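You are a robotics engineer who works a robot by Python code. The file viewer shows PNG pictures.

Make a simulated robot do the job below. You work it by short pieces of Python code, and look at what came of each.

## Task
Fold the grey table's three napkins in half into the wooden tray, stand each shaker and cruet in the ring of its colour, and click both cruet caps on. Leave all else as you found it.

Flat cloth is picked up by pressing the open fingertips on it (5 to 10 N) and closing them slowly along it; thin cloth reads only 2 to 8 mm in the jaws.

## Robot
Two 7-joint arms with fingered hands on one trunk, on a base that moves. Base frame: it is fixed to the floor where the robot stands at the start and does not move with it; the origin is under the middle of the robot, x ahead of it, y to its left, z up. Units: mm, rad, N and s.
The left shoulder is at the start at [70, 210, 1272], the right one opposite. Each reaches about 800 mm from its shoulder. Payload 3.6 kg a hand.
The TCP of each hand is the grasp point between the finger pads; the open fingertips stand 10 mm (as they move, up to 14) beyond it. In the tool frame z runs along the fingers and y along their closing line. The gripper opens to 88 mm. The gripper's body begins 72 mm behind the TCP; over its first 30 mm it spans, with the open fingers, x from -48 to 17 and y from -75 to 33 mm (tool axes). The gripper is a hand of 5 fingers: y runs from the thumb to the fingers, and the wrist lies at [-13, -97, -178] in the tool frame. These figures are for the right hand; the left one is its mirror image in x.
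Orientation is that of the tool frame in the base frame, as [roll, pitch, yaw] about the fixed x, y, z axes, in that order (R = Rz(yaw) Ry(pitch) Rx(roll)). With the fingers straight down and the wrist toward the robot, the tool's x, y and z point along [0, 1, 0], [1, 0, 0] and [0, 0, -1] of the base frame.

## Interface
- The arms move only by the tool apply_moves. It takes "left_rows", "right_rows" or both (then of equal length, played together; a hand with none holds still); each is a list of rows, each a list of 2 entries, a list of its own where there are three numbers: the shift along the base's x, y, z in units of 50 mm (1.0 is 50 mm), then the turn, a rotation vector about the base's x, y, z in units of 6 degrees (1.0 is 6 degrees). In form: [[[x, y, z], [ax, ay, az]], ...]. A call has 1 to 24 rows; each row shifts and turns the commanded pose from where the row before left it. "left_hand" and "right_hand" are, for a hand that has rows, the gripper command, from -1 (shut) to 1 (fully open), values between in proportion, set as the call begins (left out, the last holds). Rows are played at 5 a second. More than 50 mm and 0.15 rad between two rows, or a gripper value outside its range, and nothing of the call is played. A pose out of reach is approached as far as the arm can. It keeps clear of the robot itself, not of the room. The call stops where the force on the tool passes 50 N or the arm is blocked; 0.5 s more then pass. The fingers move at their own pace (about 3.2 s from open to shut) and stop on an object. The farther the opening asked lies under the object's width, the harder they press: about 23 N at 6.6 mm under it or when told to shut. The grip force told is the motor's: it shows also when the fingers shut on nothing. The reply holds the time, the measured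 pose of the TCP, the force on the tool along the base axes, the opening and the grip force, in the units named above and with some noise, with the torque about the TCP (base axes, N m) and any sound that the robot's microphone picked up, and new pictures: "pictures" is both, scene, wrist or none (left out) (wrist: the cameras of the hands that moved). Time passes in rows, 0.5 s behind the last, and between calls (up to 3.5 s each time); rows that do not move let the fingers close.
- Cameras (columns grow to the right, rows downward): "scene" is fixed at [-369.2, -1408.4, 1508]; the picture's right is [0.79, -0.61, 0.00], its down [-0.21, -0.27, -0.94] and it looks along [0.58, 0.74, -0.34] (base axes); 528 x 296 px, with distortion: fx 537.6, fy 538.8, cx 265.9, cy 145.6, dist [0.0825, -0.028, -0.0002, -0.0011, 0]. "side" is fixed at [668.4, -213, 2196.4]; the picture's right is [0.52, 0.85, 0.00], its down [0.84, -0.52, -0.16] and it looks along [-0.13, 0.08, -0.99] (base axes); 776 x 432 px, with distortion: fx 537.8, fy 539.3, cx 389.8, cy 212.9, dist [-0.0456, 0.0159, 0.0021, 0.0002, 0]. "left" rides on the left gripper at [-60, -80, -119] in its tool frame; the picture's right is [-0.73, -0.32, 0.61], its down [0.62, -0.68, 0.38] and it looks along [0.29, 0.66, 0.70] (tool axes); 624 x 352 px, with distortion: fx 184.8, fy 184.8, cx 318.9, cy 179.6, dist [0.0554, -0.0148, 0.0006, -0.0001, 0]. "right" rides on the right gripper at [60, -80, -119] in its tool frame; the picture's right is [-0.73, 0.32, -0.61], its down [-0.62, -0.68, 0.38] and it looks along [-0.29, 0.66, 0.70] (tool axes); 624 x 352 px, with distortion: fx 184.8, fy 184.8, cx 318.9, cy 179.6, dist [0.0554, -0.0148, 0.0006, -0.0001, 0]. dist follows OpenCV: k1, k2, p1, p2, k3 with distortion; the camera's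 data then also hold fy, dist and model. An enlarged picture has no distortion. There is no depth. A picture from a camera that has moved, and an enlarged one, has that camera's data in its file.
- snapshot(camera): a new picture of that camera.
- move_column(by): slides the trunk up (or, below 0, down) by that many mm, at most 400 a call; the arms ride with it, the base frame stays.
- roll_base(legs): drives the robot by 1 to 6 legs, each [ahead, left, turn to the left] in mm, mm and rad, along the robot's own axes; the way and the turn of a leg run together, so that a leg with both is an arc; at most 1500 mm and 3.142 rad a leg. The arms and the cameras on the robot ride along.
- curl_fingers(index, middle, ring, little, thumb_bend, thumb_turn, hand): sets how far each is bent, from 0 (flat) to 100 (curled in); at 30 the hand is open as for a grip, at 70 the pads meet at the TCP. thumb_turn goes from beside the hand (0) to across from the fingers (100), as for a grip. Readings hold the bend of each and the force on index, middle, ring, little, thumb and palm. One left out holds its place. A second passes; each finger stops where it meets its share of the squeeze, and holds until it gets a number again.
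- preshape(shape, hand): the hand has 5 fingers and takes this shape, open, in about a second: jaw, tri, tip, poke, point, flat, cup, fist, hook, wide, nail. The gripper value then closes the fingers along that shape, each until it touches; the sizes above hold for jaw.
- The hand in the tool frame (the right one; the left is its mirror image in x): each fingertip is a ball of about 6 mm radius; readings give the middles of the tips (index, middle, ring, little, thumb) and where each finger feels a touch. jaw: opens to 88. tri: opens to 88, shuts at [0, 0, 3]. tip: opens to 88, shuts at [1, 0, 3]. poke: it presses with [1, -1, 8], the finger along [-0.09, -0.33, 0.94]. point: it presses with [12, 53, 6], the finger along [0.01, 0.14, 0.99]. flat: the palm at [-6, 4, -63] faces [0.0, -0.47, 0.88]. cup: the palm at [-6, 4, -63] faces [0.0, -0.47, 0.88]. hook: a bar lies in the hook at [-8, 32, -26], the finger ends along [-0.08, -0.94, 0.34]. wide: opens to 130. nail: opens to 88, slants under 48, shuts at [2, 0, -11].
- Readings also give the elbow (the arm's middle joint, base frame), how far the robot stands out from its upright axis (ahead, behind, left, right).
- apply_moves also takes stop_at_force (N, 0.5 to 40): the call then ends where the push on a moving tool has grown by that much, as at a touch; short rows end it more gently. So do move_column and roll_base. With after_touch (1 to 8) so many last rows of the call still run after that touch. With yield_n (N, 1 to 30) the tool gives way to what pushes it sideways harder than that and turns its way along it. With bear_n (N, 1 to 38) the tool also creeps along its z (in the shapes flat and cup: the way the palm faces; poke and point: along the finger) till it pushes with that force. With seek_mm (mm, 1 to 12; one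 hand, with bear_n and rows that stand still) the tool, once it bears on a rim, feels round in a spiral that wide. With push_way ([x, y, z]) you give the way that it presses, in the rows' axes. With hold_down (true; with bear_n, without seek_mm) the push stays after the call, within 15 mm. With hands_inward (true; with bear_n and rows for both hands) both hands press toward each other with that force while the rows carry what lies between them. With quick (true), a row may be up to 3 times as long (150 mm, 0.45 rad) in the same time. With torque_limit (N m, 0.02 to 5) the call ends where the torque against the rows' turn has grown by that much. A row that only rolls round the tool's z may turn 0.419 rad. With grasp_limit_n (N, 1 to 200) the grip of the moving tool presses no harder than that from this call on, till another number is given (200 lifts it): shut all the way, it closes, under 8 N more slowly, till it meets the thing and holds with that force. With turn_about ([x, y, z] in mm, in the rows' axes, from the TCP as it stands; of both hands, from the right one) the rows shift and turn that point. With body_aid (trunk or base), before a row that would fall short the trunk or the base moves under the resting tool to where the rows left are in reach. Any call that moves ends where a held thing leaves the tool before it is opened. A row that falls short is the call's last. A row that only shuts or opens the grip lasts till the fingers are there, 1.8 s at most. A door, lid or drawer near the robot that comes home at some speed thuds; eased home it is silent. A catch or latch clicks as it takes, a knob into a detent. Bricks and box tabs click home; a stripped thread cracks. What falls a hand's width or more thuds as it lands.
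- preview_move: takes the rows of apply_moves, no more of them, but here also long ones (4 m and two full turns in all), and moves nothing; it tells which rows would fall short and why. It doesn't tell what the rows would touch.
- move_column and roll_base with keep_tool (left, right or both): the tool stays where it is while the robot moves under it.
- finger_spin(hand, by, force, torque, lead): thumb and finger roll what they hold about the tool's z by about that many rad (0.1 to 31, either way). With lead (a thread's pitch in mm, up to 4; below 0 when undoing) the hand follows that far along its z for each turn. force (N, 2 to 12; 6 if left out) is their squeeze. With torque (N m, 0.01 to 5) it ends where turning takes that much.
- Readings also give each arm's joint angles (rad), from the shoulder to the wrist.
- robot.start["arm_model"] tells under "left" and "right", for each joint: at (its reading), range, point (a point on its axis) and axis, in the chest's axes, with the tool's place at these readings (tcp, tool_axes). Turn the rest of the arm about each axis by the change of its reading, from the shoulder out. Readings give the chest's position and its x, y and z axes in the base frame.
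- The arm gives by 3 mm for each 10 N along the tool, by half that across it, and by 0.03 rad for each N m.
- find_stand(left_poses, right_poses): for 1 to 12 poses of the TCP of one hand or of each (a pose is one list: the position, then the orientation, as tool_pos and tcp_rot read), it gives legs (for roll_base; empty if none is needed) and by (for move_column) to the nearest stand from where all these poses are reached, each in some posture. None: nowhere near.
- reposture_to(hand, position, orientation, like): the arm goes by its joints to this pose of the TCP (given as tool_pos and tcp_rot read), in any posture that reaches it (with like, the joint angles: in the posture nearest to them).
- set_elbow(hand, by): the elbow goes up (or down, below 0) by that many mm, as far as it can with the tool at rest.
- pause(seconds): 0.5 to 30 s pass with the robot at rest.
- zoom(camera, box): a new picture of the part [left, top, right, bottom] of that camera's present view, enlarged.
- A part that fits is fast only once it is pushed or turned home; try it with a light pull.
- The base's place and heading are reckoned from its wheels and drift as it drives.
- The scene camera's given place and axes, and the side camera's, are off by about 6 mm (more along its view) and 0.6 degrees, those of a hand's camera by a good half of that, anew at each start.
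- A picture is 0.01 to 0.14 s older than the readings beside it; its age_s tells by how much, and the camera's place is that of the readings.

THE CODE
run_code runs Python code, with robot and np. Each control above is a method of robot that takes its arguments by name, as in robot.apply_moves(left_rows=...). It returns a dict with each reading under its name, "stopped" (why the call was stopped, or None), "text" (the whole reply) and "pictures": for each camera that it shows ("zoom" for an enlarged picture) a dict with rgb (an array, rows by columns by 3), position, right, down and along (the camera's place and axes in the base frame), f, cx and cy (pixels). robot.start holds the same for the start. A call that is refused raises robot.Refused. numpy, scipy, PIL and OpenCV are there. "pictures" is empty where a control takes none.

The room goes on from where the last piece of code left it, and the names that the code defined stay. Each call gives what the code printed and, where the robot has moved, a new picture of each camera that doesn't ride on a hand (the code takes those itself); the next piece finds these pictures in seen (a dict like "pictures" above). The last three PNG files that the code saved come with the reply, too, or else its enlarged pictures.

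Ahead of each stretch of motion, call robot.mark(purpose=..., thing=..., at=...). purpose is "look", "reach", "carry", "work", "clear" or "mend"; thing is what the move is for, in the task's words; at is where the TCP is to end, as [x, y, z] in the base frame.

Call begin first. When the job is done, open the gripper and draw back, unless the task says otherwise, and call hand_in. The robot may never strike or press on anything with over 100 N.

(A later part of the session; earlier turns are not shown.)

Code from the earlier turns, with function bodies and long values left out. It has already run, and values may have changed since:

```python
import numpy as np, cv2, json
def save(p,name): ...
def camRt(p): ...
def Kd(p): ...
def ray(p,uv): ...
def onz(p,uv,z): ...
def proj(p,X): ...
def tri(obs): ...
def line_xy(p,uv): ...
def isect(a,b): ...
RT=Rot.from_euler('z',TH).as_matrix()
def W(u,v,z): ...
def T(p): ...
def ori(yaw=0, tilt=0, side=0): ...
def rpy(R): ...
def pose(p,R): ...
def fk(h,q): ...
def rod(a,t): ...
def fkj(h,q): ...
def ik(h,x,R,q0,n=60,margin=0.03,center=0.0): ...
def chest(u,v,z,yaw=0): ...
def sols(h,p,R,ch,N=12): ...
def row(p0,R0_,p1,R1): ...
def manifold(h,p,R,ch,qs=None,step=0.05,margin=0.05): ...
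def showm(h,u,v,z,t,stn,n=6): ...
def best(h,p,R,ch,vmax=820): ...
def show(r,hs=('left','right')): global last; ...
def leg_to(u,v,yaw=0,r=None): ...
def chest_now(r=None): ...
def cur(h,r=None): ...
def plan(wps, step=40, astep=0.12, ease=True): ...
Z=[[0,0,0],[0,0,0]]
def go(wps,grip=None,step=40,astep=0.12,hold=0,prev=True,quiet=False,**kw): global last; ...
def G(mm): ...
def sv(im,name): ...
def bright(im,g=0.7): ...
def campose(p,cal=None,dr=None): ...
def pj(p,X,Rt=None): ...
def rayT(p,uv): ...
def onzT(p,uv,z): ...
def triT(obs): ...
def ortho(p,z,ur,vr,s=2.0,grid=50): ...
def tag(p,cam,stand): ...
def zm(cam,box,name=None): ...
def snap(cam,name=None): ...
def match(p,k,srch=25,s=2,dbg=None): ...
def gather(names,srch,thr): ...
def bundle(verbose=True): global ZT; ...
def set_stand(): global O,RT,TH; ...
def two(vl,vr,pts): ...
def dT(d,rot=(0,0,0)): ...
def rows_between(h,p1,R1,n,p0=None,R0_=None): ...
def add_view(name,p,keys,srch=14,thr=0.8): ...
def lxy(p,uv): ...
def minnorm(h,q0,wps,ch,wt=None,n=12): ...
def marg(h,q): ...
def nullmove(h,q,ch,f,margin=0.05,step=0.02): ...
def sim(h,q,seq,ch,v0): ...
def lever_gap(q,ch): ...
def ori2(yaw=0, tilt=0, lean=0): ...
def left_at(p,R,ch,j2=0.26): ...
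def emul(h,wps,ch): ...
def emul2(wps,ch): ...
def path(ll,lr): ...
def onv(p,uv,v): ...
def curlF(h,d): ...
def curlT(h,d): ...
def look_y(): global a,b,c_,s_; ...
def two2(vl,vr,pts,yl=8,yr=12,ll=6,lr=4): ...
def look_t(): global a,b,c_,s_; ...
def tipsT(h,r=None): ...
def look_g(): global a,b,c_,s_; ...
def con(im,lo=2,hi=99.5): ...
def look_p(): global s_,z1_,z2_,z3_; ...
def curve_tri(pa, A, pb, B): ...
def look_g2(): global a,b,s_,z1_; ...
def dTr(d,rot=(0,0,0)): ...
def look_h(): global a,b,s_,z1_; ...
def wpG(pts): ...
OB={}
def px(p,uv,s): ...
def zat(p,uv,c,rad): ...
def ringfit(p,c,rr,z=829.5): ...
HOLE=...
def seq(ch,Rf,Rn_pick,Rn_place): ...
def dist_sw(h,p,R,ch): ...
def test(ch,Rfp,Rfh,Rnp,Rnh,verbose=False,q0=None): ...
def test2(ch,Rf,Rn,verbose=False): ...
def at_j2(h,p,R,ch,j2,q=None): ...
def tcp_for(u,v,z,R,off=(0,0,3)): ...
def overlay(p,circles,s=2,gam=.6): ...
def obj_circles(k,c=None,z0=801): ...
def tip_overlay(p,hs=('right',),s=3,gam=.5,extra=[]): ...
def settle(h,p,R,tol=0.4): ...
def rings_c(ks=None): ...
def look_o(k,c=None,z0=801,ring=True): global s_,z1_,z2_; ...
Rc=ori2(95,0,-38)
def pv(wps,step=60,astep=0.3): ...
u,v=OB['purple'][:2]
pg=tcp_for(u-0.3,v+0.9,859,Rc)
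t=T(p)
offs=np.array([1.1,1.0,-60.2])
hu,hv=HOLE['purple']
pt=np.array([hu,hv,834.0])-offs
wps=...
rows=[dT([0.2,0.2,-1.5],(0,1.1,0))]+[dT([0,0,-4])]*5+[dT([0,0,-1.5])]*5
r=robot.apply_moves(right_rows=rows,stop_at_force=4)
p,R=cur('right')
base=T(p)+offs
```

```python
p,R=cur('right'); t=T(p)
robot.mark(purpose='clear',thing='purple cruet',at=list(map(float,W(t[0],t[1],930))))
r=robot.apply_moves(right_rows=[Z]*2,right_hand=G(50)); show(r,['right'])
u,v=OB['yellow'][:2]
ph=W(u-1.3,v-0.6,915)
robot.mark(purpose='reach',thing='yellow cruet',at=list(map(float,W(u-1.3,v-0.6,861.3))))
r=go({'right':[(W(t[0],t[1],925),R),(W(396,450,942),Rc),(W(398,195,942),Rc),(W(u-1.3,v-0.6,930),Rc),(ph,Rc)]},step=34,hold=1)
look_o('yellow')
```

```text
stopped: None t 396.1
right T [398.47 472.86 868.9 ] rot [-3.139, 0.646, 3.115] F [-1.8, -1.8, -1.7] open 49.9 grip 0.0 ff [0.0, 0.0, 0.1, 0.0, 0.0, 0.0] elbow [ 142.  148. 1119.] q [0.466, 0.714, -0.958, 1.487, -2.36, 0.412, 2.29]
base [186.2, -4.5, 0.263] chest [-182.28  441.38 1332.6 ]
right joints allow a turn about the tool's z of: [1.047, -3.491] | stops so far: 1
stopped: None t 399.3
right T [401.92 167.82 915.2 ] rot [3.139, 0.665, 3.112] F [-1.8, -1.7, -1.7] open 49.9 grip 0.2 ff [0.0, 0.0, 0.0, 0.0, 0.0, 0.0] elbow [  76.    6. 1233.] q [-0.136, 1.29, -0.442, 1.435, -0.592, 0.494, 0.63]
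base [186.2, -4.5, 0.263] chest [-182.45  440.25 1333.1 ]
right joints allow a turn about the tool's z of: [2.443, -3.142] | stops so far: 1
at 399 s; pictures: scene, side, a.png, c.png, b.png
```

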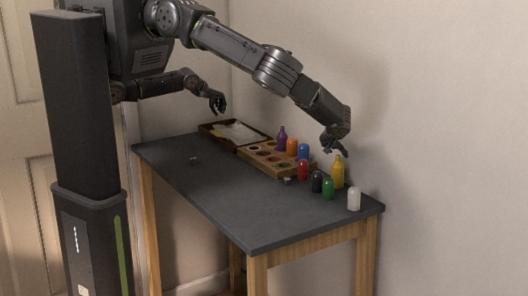

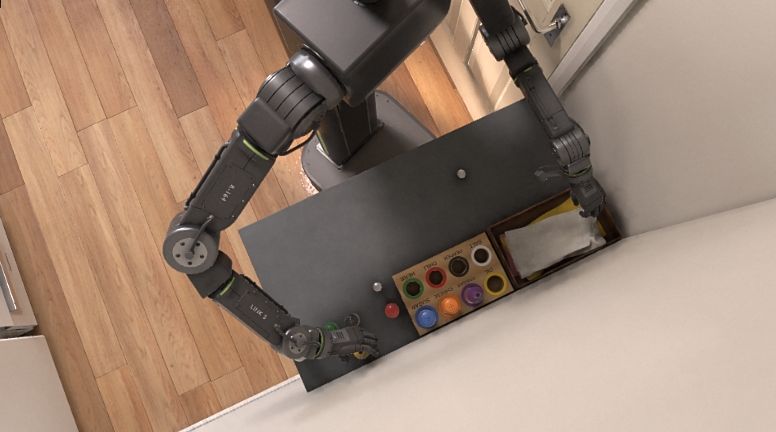

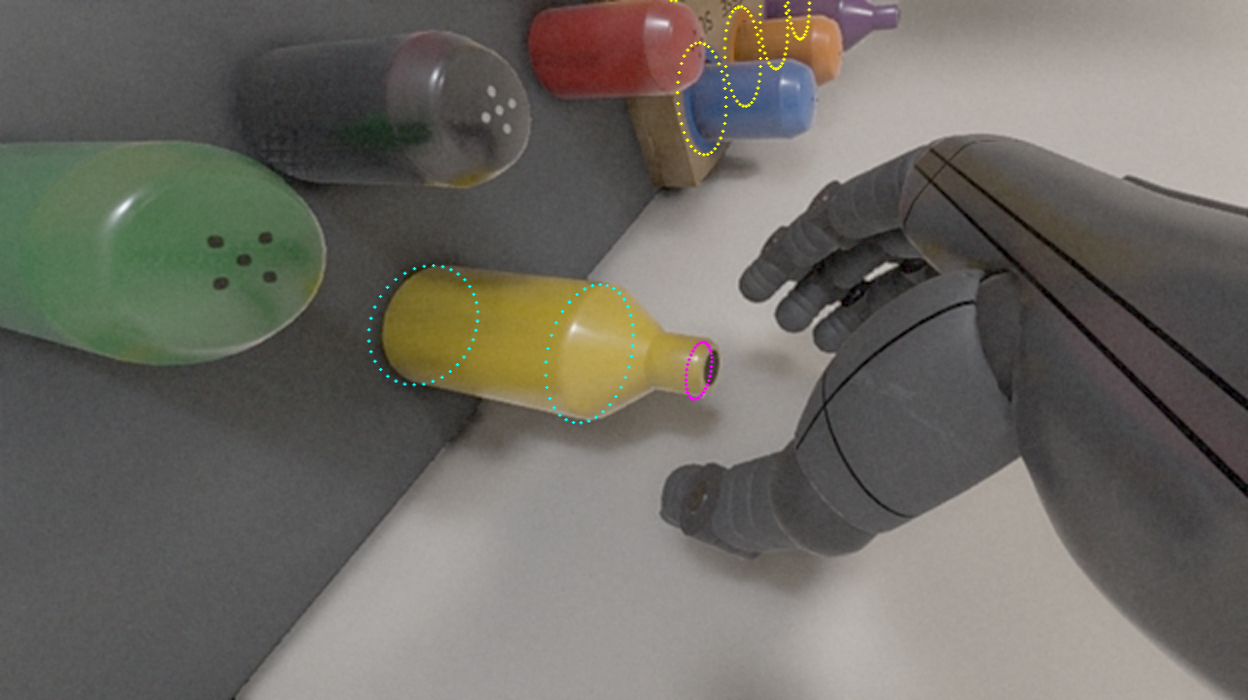

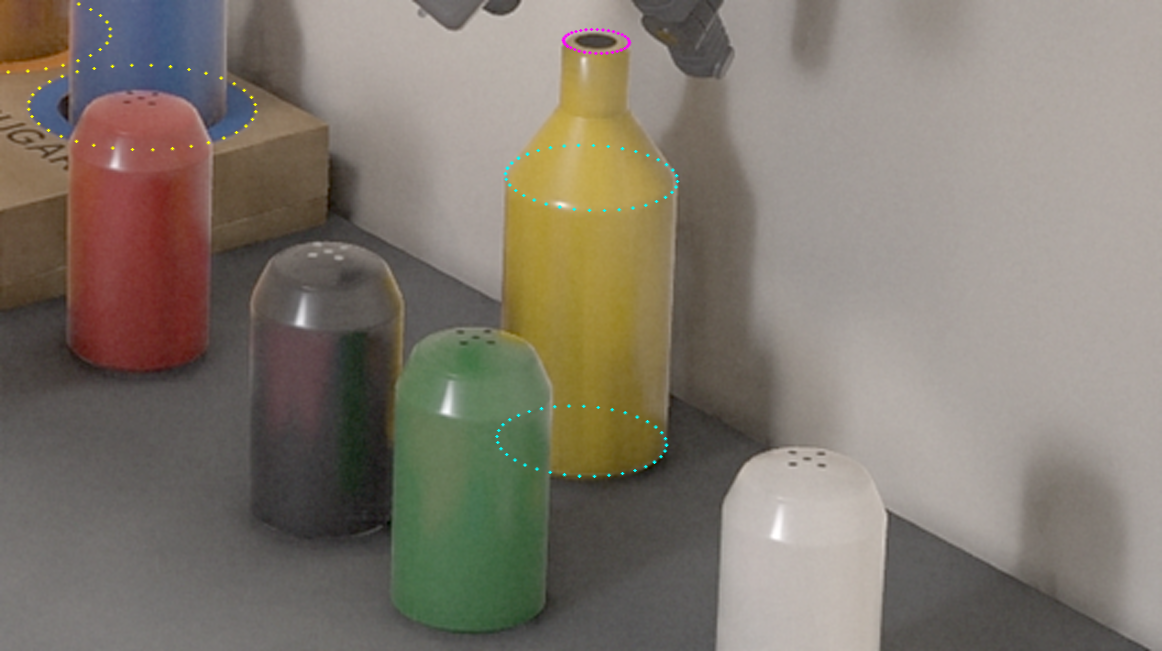

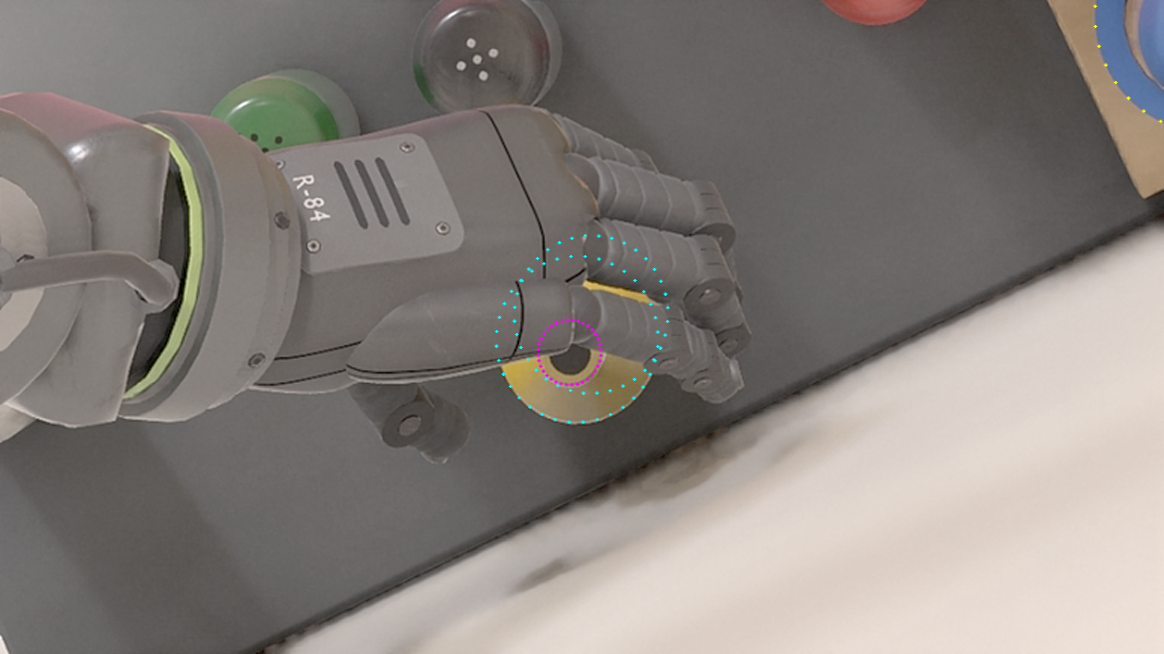

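```python
u,v=OB['yellow'][:2]
pg=W(u-1.3,v-0.4,861.3)
r=go({'right':[(pg,Rc)]},step=10,stop_at_force=4)
print(tipsT('right'))
if not r['stopped'] and max(r['right_finger forces'])<1:
    r=robot.apply_moves(right_rows=[Z]*3,right_hand=G(28)); show(r,['right']); print(tipsT('right')); print(r['right_wrist_torque'])
look_o('yellow')
```

```text
stopped: None t 402.0
right T [402.12 167.84 861.  ] rot [3.139, 0.665, 3.111] F [-1.6, -1.9, -2.2] open 49.9 grip 0.1 ff [0.0, 0.0, 0.1, 0.0, 0.0, 0.1] elbow [  77.   29. 1185.] q [-0.028, 1.115, -0.499, 1.237, -0.665, 0.565, 0.55]
base [186.2, -4.5, 0.263] chest [-182.44  440.15 1333.  ]
right joints allow a turn about the tool's z of: [2.269, -2.967] | stops so far: 1
[[397.91 198.3  855.27]
 [408.55 200.11 864.72]
 [416.76 200.6  874.98]
 [421.82 201.51 890.82]
 [405.59 135.42 859.79]]
stopped: None t 403.9
right T [401.94 167.62 860.9 ] rot [3.139, 0.663, 3.111] F [-1.4, -1.6, -2.4] open 32.6 grip 14.5 ff [8.1, 4.0, 0.1, 0.1, 12.2, 0.0] elbow [  77.   29. 1185.] q [-0.028, 1.115, -0.501, 1.237, -0.665, 0.565, 0.55]
base [186.2, -4.5, 0.263] chest [-182.54  440.14 1333.  ]
right joints allow a turn about the tool's z of: [2.269, -2.967] | stops so far: 1
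[[397.18 192.21 855.36]
 [408.2  191.75 863.77]
 [417.88 187.85 875.08]
 [422.18 189.09 891.08]
 [404.35 145.35 858.3 ]]
[0.27, -0.35, -0.01]
at 404 s; pictures: scene, side, a.png, c.png, b.png
```

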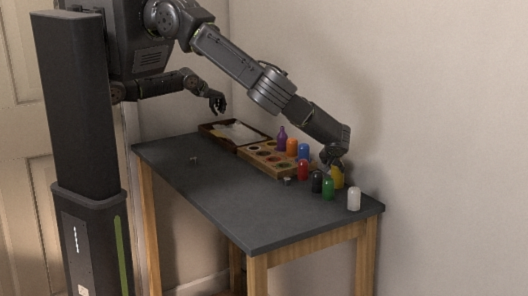

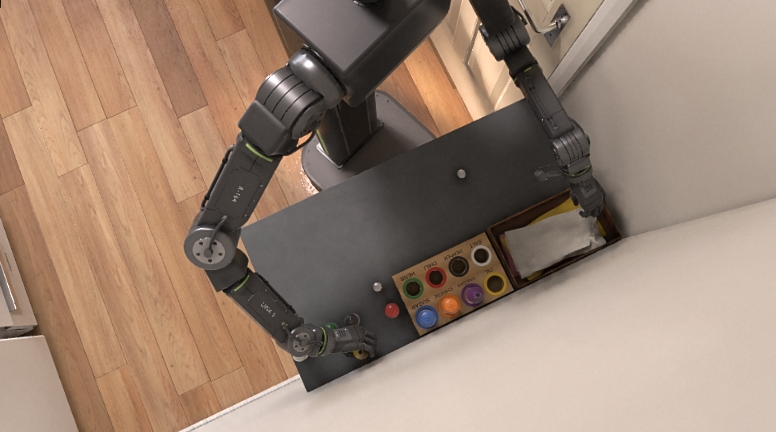

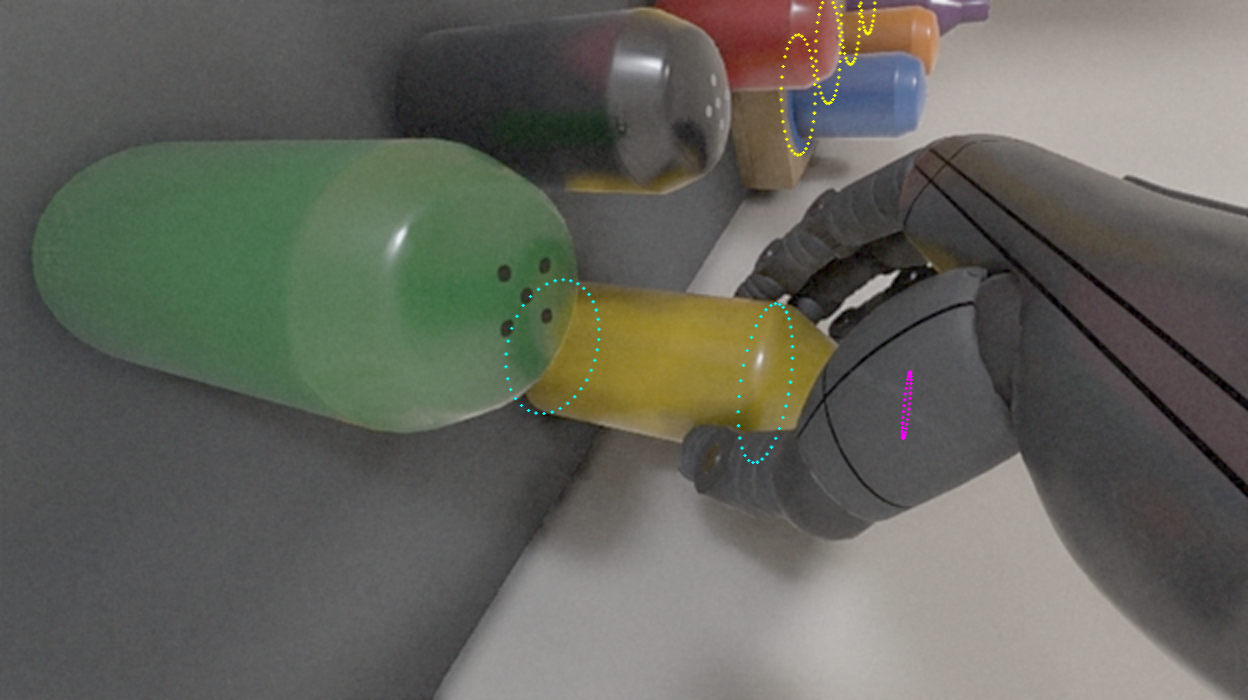

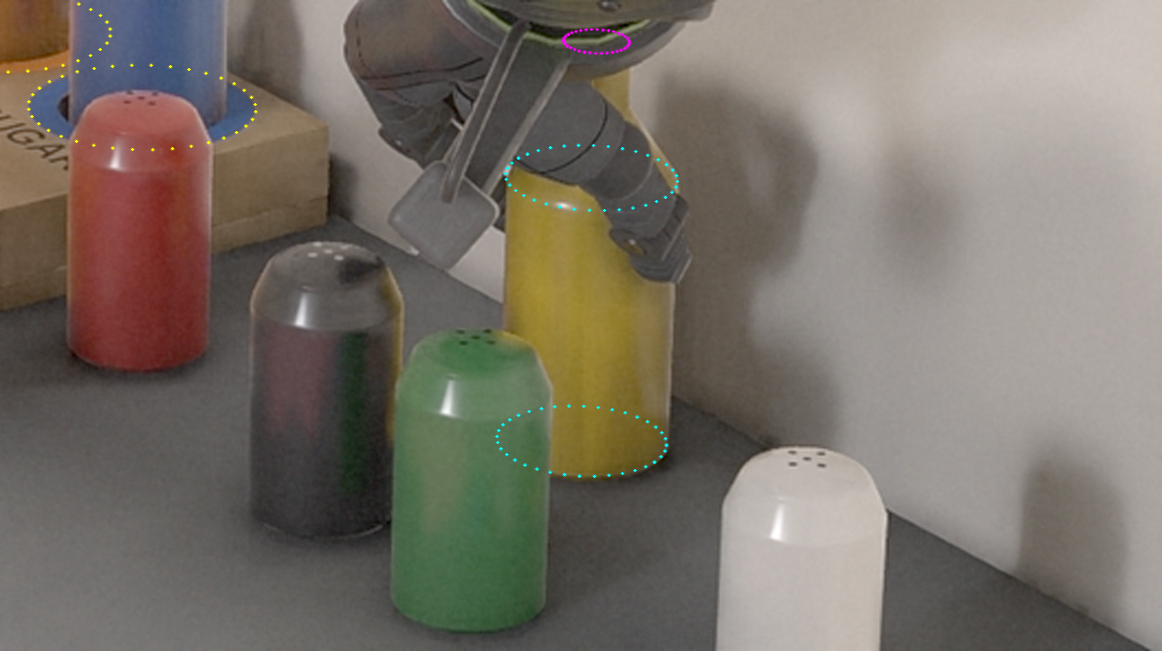

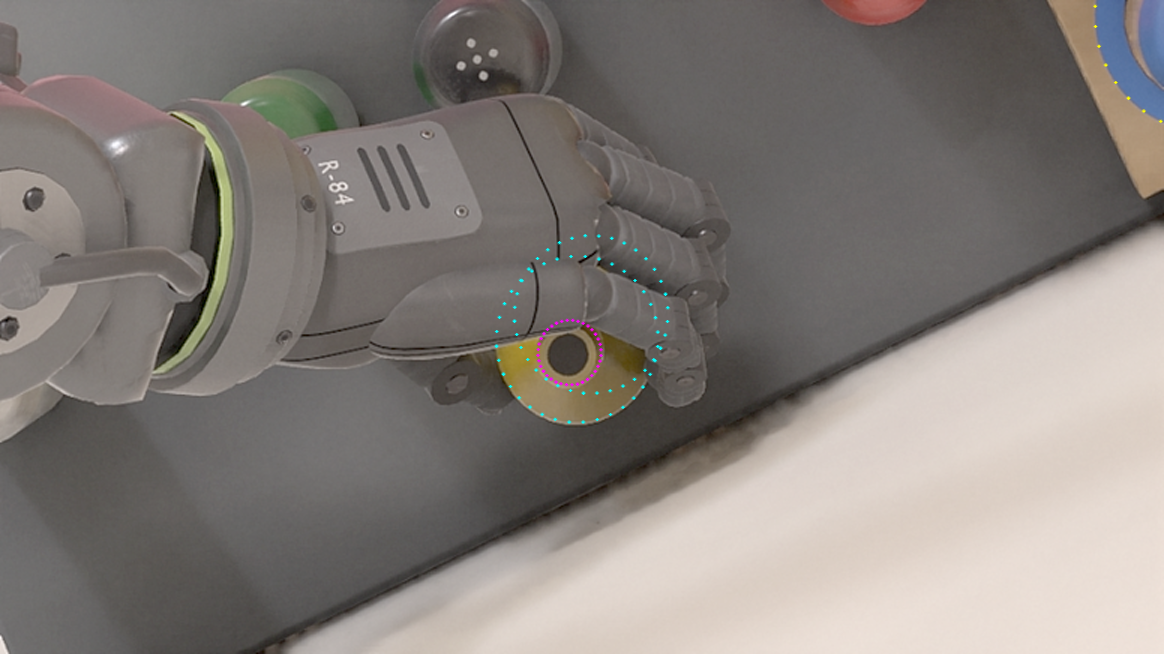

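```python
p,R=cur('right'); t=T(p)
offs=np.array([1.5,0.4,-59.9])
hu,hv=HOLE['yellow']
pt=np.array([hu,hv,834.0])-offs
Rc2=ori2(95,0,-37.2)
robot.mark(purpose='carry',thing='yellow cruet',at=list(map(float,W(pt[0],pt[1],869))))
wps=[(W(t[0]-1,t[1],900),Rc),(W(398,t[1]+35,945),Rc),(W(396,290,975),Rc),(W(396,400,990),Rc),(W(396,505,990),Rc2),(W(397,531,975),Rc2),(W(pt[0],pt[1],940),Rc2),(W(*pt),Rc2)]
r=go({'right':wps},step=32,hold=1)
p,R=cur('right'); base=T(p)+offs; print(base,HOLE['yellow'])
look_o('yellow',base,base[2])
```

```text
stopped: None t 408.1
right T [397.4  537.47 894.1 ] rot [-3.139, 0.651, 3.113] F [-1.9, -1.4, -3.3] open 32.6 grip 15.6 ff [8.3, 4.9, 0.1, 0.0, 13.3, 0.0] elbow [ 158.  189. 1114.] q [0.56, 0.59, -1.0, 1.487, -2.534, 0.529, 2.475]
base [186.2, -4.5, 0.263] chest [-181.92  441.72 1332.8 ]
right joints allow a turn about the tool's z of: [0.698, -3.316] | stops so far: 1
[398.9  537.87 834.2 ] (399.0, 537.5)
at 408 s; pictures: scene, side, a.png, c.png, b.png
```

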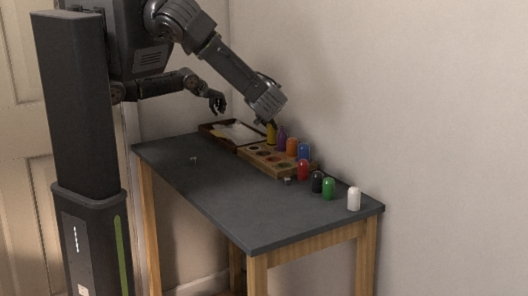

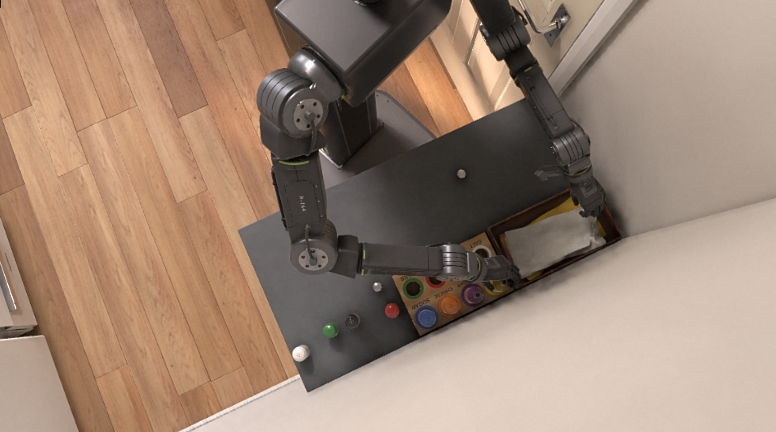

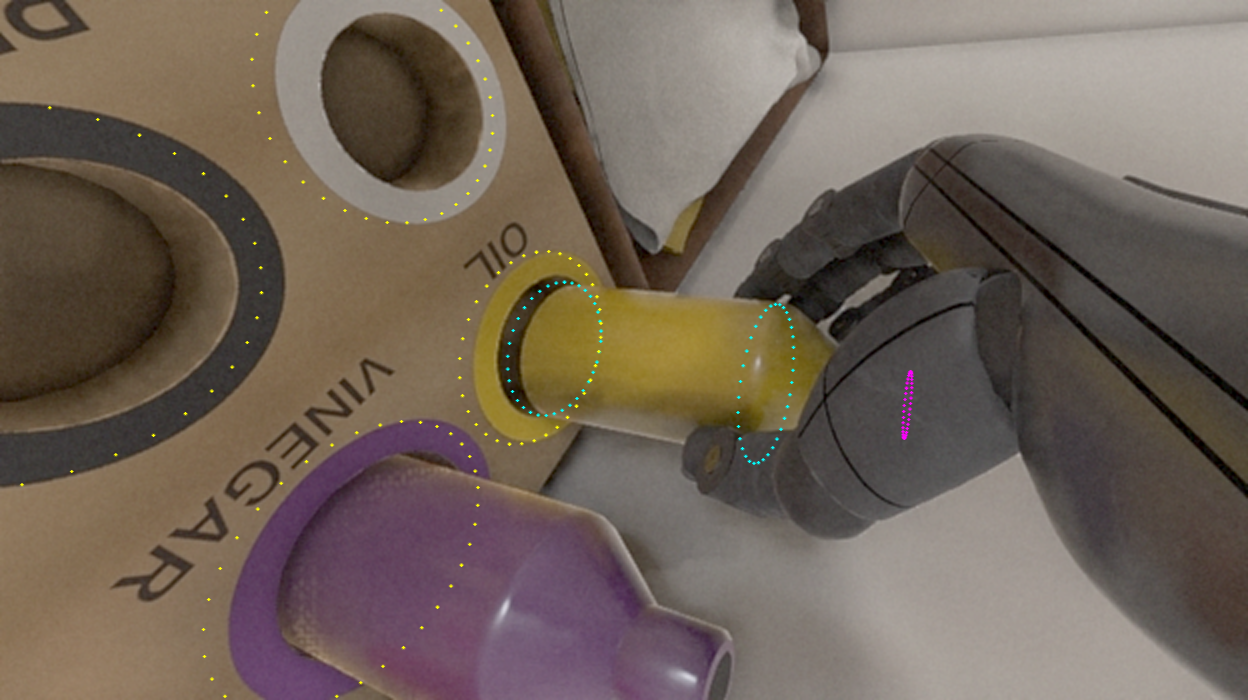

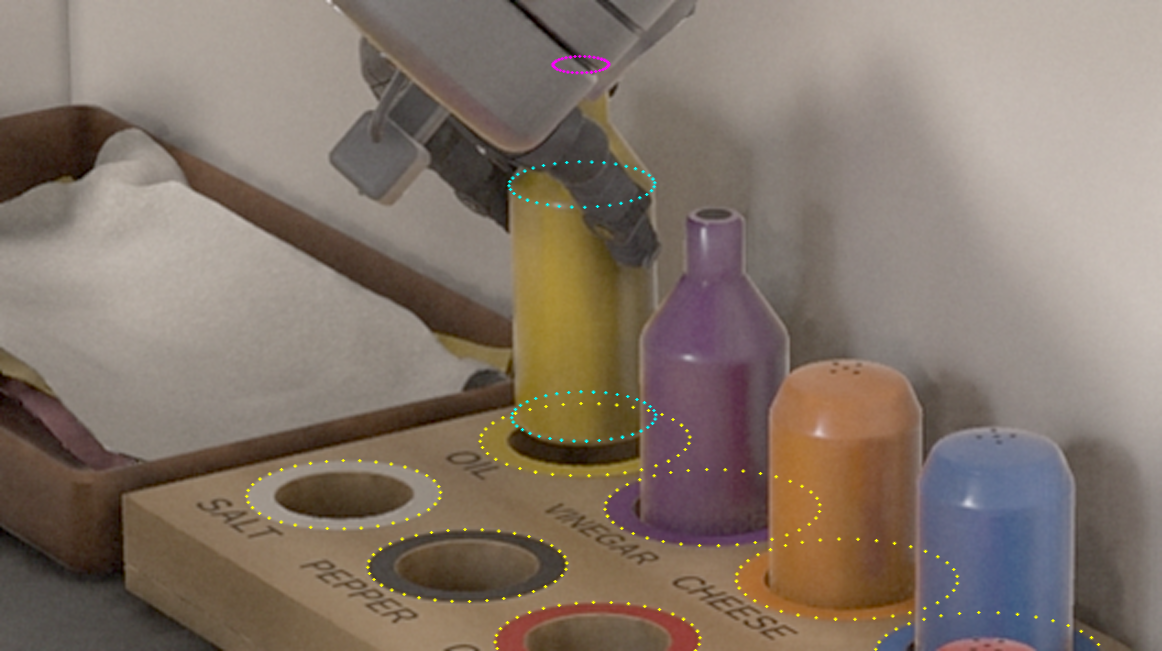

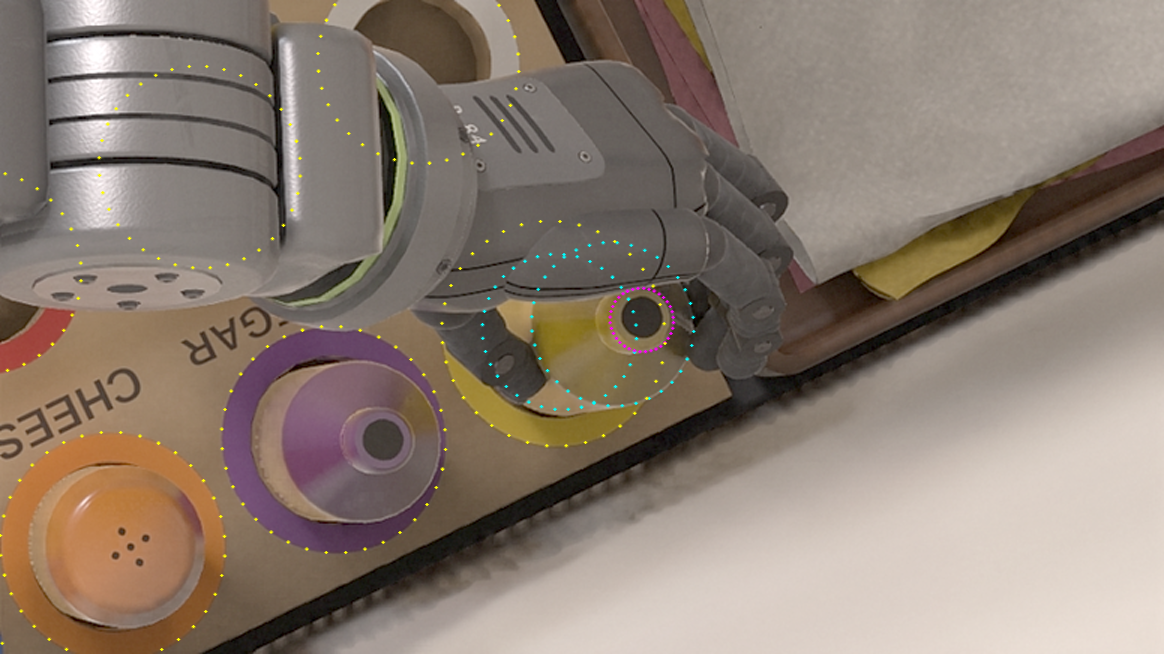

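```python
rows=[dT([-0.3,0,-2])]+[dT([0,0,-4])]*5+[dT([0,0,-1.5])]*5
r=robot.apply_moves(right_rows=rows,stop_at_force=4); show(r,['right']); print(r['right_wrist_torque'])
p,R=cur('right'); base=T(p)+offs; print(base)
```

```text
stopped: stopped in row 11 (right hand): the force on the tool changed by as much as was asked; the commanded pose now lies on the row's line, as far along as the tool got t 410.9
right T [396.37 537.65 868.9 ] rot [-3.142, 0.651, 3.112] F [-1.0, -1.7, -1.4] open 32.6 grip 15.9 ff [8.9, 5.2, 0.0, 0.0, 13.7, 0.0] elbow [ 153.  198. 1106.] q [0.541, 0.553, -1.007, 1.4, -2.529, 0.463, 2.433]
base [186.2, -4.5, 0.263] chest [-182.12  441.7  1332.8 ]
right joints allow a turn about the tool's z of: [0.698, -3.491] | stops so far: 1 | stopped in row 11 (right hand): the force on the tool changed by as much as was asked; the commanded pose now lies on the row's line, as far along as the tool got
[0.3, -0.3, 0.03]
[397.87 538.05 809.  ]
at 411 s; pictures: scene, side
```

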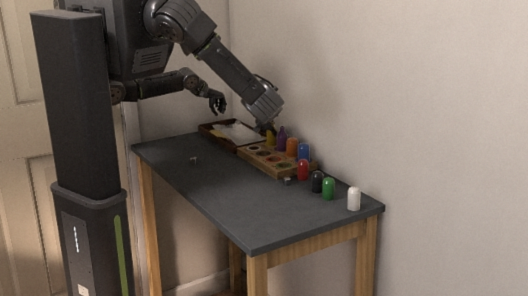

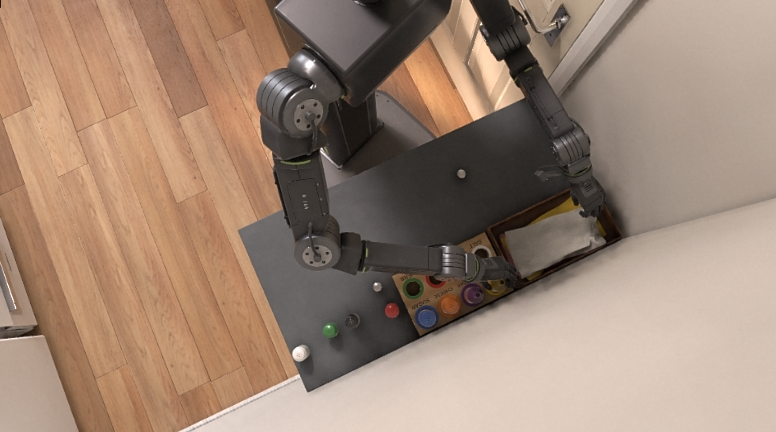

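```python
Rn=ori2(45,0,-15)
p,R=cur('right'); t=T(p)
u,v=OB['white'][:2]
# where the middle of a gripped round thing lies in the tool frame (from the cruets)
ct=Rc.T@(RT@np.array([1.3,0.6,-2.3])); print(ct)
def tcp_small(u,v,z,R=Rn): return W(u,v,z)-R@ct
wps=[(W(t[0],t[1],925),R),(W(385,515,945),ori2(92,0,-36)),(W(345,300,945),ori2(68,0,-25)),(W(345,70,915),Rn),(tcp_small(u,v,895),Rn),(tcp_small(u,v,880),Rn)]
w2=wps+[(tcp_small(u,v,845),Rn),(W(330,60,930),Rn),(W(321,537,930),Rn),(W(321,537,855),Rn)]
r=pv({'right':w2},step=100,astep=0.4)
if r['text'].startswith('every'):
    robot.mark(purpose='clear',thing='yellow cruet',at=list(map(float,W(t[0],t[1],930))))
    r=robot.apply_moves(right_rows=[Z]*2,right_hand=G(49)); show(r,['right'])
    robot.mark(purpose='reach',thing='white shaker',at=list(map(float,tcp_small(u,v,845))))
    r=go({'right':wps},step=38,hold=1)
    look_o('white')
```

```text
[0.35 0.48 2.64]
14 right hand would fall short: row 12, 13, 14 (row 12: joint 5, 7 at its end (1 is at the shoulder); short by 87.0 mm and 0.0 rad; another posture of the arm reaches the last pose; with body_aid the robot looks for a place from which the rows are in reach)
right fingertips at the last pose, as now bent (base frame): [[718.0, 53.0, 850.0], [727.0, 42.0, 854.0], [731.0, 29.0, 860.0], [738.0, 22.0, 873.0], [686.0, 21.0, 853.0]]
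at 411 s; pictures: scene, side
```

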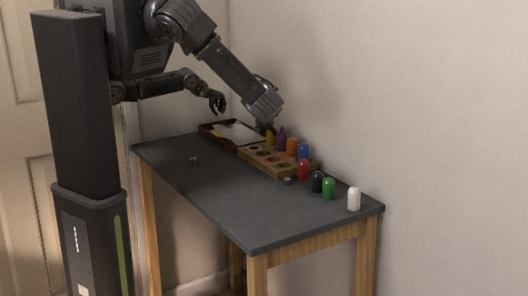

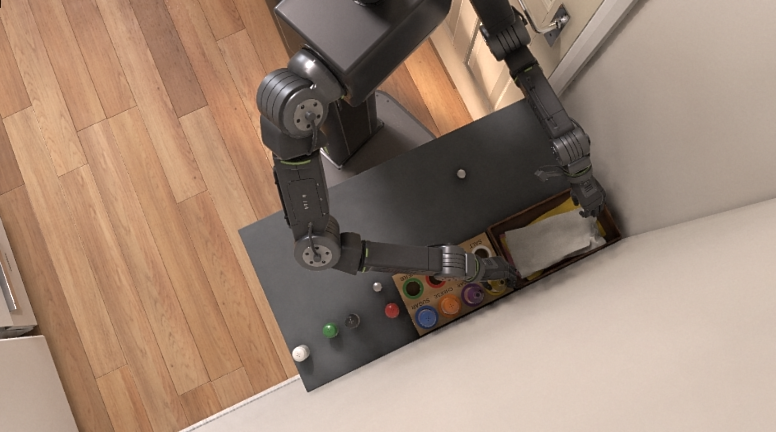

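```python
def pvq(wl,step=70,astep=0.25):
    rows=plan({'right':wl},step,astep,ease=False)['right']
    if len(rows)>24: return pvq(wl,step*1.15,astep*1.15)
    t=robot.preview_move(right_rows=rows)['text'].split('\nright fingertips')[0]
    return 'ok' if t.startswith('every') else f'{len(rows)} '+t[27:130]
p,R=cur('right'); t=T(p)
for k in ['white','red']:
  for (yp,lp,yq,lq) in [(45,-15,45,-15),(50,-15,50,-15),(45,-25,45,-25),(60,-25,60,-25),(70,-15,70,-15),(45,0,45,0),(20,-15,45,-15),(80,-15,45,-15),(30,-30,30,-30),(45,-35,45,-35),(70,-30,70,-30)]:
    R1=ori2(yp,0,lp); R2=ori2(yq,0,lq); u,v=OB[k][:2]; hu,hv=HOLE[k]
    w=[(W(t[0],t[1],930),R),(W(385,515,945),R),(W(u,v+30,915),R1),(W(u,v,847),R1),(W(u-15,v+20,935),R1),(W(hu,hv,935),R2),(W(hu,hv,855),R2)]
    print(k,yp,lp,yq,lq,pvq(w))
```

```text
white 45 -15 45 -15 19 : row 16, 17, 18, 19 (row 16: joint 5, 7 at its end (1 is at the shoulder); short by 34.0 mm and 0.017 
white 50 -15 50 -15 19 : row 17, 18, 19 (row 17: joint 5, 7 at its end (1 is at the shoulder); short by 58.0 mm and 0.017 rad;
white 45 -25 45 -25 19 : row 15, 16, 17, 18, 19 (row 15: joint 5, 7 at its end (1 is at the shoulder); short by 58.0 mm and 0.
white 60 -25 60 -25 19 : row 16, 17, 18, 19 (row 16: joint 5 at its end (1 is at the shoulder); short by 28.0 mm and 0.0 rad; 
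white 70 -15 70 -15 ok
white 45 0 45 0 19 : row 18, 19 (row 18: joint 5, 7 at its end (1 is at the shoulder); short by 30.0 mm and 0.017 rad; ano
white 20 -15 45 -15 19 : row 15, 16, 17, 18, 19 (row 15: joint 5, 7 at its end (1 is at the shoulder); short by 47.0 mm and 0.
white 80 -15 45 -15 19 : row 17, 18, 19 (row 17: joint 5, 7 at its end (1 is at the shoulder); short by 45.0 mm and 0.052 rad;
white 30 -30 30 -30 19 : row 13, 14, 15, 16, 17, 18, 19 (row 13: joint 5 at its end (1 is at the shoulder); short by 60.0 mm a
white 45 -35 45 -35 19 : row 14, 15, 16, 17, 18, 19 (row 14: joint 5 at its end (1 is at the shoulder); short by 51.0 mm and 0
white 70 -30 70 -30 19 : row 17, 18, 19 (row 17: joint 5 at its end (1 is at the shoulder); short by 60.0 mm and 0.0 rad; anot
red 45 -15 45 -15 11 : row 10, 11 (row 10: joint 5, 7 at its end (1 is at the shoulder); short by 28.0 mm and 0.017 rad; ano
red 50 -15 50 -15 10 : row 10 (row 10: joint 5, 7 at its end (1 is at the shoulder); short by 35.0 mm and 0.017 rad; another
red 45 -25 45 -25 11 : row 5, 6, 7, 8, 9, 10, 11 (row 5: joint 5, 7 at its end (1 is at the shoulder); short by 17.0 mm and 
red 60 -25 60 -25 10 : row 9, 10 (row 9: joint 5, 7 at its end (1 is at the shoulder); short by 20.0 mm and 0.017 rad; anoth
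red 70 -15 70 -15 ok
red 45 0 45 0 ok
red 20 -15 45 -15 12 : row 4, 5, 6, 7, 8, 9, 10, 11, 12 (row 4: joint 5, 7 at its end (1 is at the shoulder); short by 9.0 m
red 80 -15 45 -15 11 : row 10, 11 (row 10: joint 5, 7 at its end (1 is at the shoulder); short by 11.0 mm and 0.052 rad; ano
red 30 -30 30 -30 12 : row 4, 5, 6, 7, 8, 9, 10, 11, 12 (row 4: joint 5 at its end (1 is at the shoulder); short by 39.0 mm 
red 45 -35 45 -35 10 : row 4, 5, 6, 7, 8, 9, 10 (row 4: joint 5 at its end (1 is at the shoulder); short by 49.0 mm and 0.20
red 70 -30 70 -30 ok
at 411 s; pictures: scene, side
```

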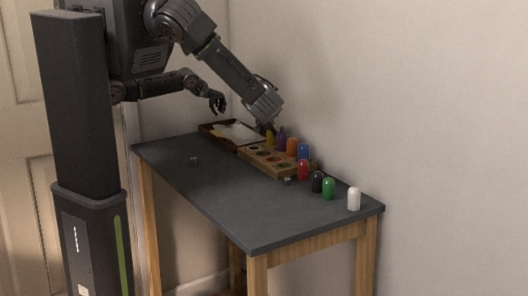

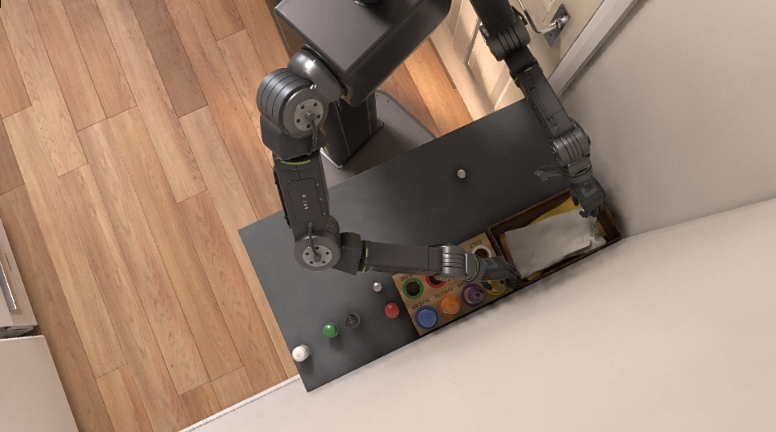

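```python
def pvl(wl):
    p,R=cur('right'); rows=[]
    for p1,R1 in wl: rows.append(row(p,R,p1,R1)); p,R=p1,R1
    try: t=robot.preview_move(right_rows=rows)['text'].split('\nright fingertips')[0]
    except robot.Refused as e: return 'refused '+str(e)
    return 'ok' if t.startswith('every') else f'{len(rows)} '+t[27:140]
p,R=cur('right'); t=T(p)
for (y,l) in [(70,-15),(75,-15),(80,-15),(85,-15),(80,-22),(90,-25)]:
    R2=ori2(y,0,l); w=[(W(t[0],t[1],940),R)]
    res=[]
    for k in ['green','red','black','white']:
        R1=ori2(35,0,l) if k=='green' else R2
        u,v=OB[k][:2]; hu,hv=HOLE[k]
        w+=[(W(u,v,905),R1),(W(u,v,847),R1),(W(u,v,925),R1),(W(hu,hv,935),R2),(W(hu,hv,855),R2),(W(hu,hv,905),R2)]
        res.append(pvl(w[:24]))
    print(y,l,res)
```

```text
70 -15 ['ok', 'ok', 'ok', 'ok']
75 -15 ['ok', 'ok', 'ok', 'ok']
80 -15 ['ok', 'ok', 'ok', 'ok']
85 -15 ['ok', 'ok', 'ok', 'ok']
80 -22 ['ok', 'ok', 'ok', 'ok']
90 -25 ['ok', 'ok', 'ok', 'ok']
at 411 s; pictures: scene, side
```

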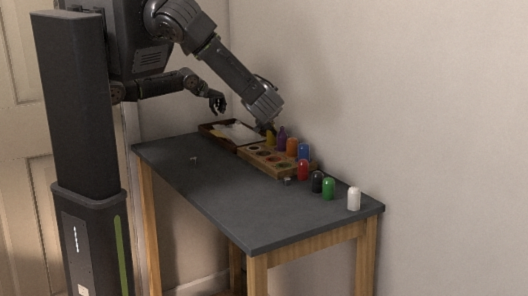

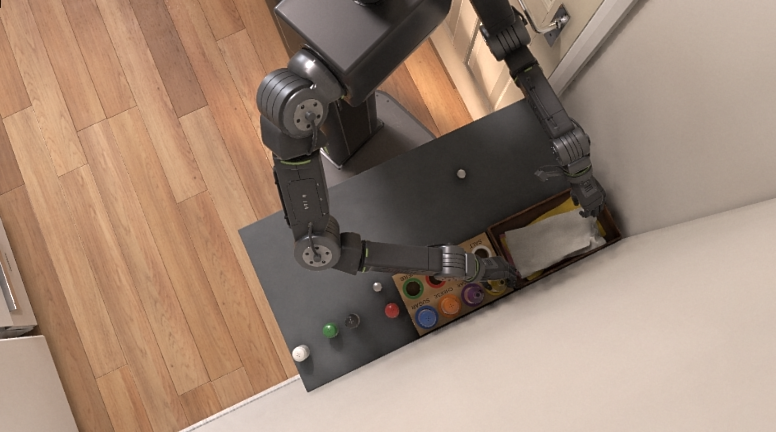

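```python
Rn=ori2(78,0,-18); Rg=ori2(35,0,-18)
p,R=cur('right'); t=T(p)
u,v=OB['green'][:2]
wps=[(W(t[0],t[1],925),R),(W(385,510,945),ori2(93,0,-34)),(W(345,330,935),ori2(72,0,-20)),(W(332,150,910),ori2(38,0,-18)),(tcp_small(u,v,895,Rg),Rg),(tcp_small(u,v,880,Rg),Rg)]
w2=wps+[(tcp_small(u,v,845,Rg),Rg),(W(u,v,925),Rg),(W(321,345,930),Rn),(W(321,345,855),Rn)]
s=pvl(w2); print(s)
if s=='ok':
    robot.mark(purpose='clear',thing='yellow cruet',at=list(map(float,W(t[0],t[1],930))))
    r=robot.apply_moves(right_rows=[Z]*2,right_hand=G(48)); show(r,['right'])
    robot.mark(purpose='reach',thing='green shaker',at=list(map(float,tcp_small(u,v,845,Rg))))
    r=go({'right':wps},step=34,hold=1)
    look_o('green')
```

```text
ok
stopped: None t 412.2
right T [396.28 537.54 868.8 ] rot [-3.139, 0.651, 3.113] F [-1.2, -2.0, -2.0] open 47.7 grip 0.1 ff [0.0, 0.0, 0.0, 0.1, 0.0, 0.1] elbow [ 153.  198. 1106.] q [0.541, 0.553, -1.007, 1.4, -2.529, 0.464, 2.433]
base [186.2, -4.5, 0.263] chest [-182.22  441.69 1332.8 ]
right joints allow a turn about the tool's z of: [0.698, -3.491] | stops so far: 1
stopped: None t 416.2
right T [328.55 115.69 882.7 ] rot [-3.136, 0.309, 2.072] F [-0.9, 1.3, -0.4] open 48.0 grip 0.0 ff [0.1, 0.0, 0.0, 0.0, 0.0, 0.0] elbow [ -63.   65. 1105.] q [-0.503, 0.606, 0.412, 1.778, -2.377, 0.78, 2.569]
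base [186.2, -4.5, 0.263] chest [-183.08  440.48 1333.1 ]
right joints allow a turn about the tool's z of: [0.524, -4.189] | stops so far: 1
at 416 s; pictures: scene, side, a.png, c.png, b.png
```

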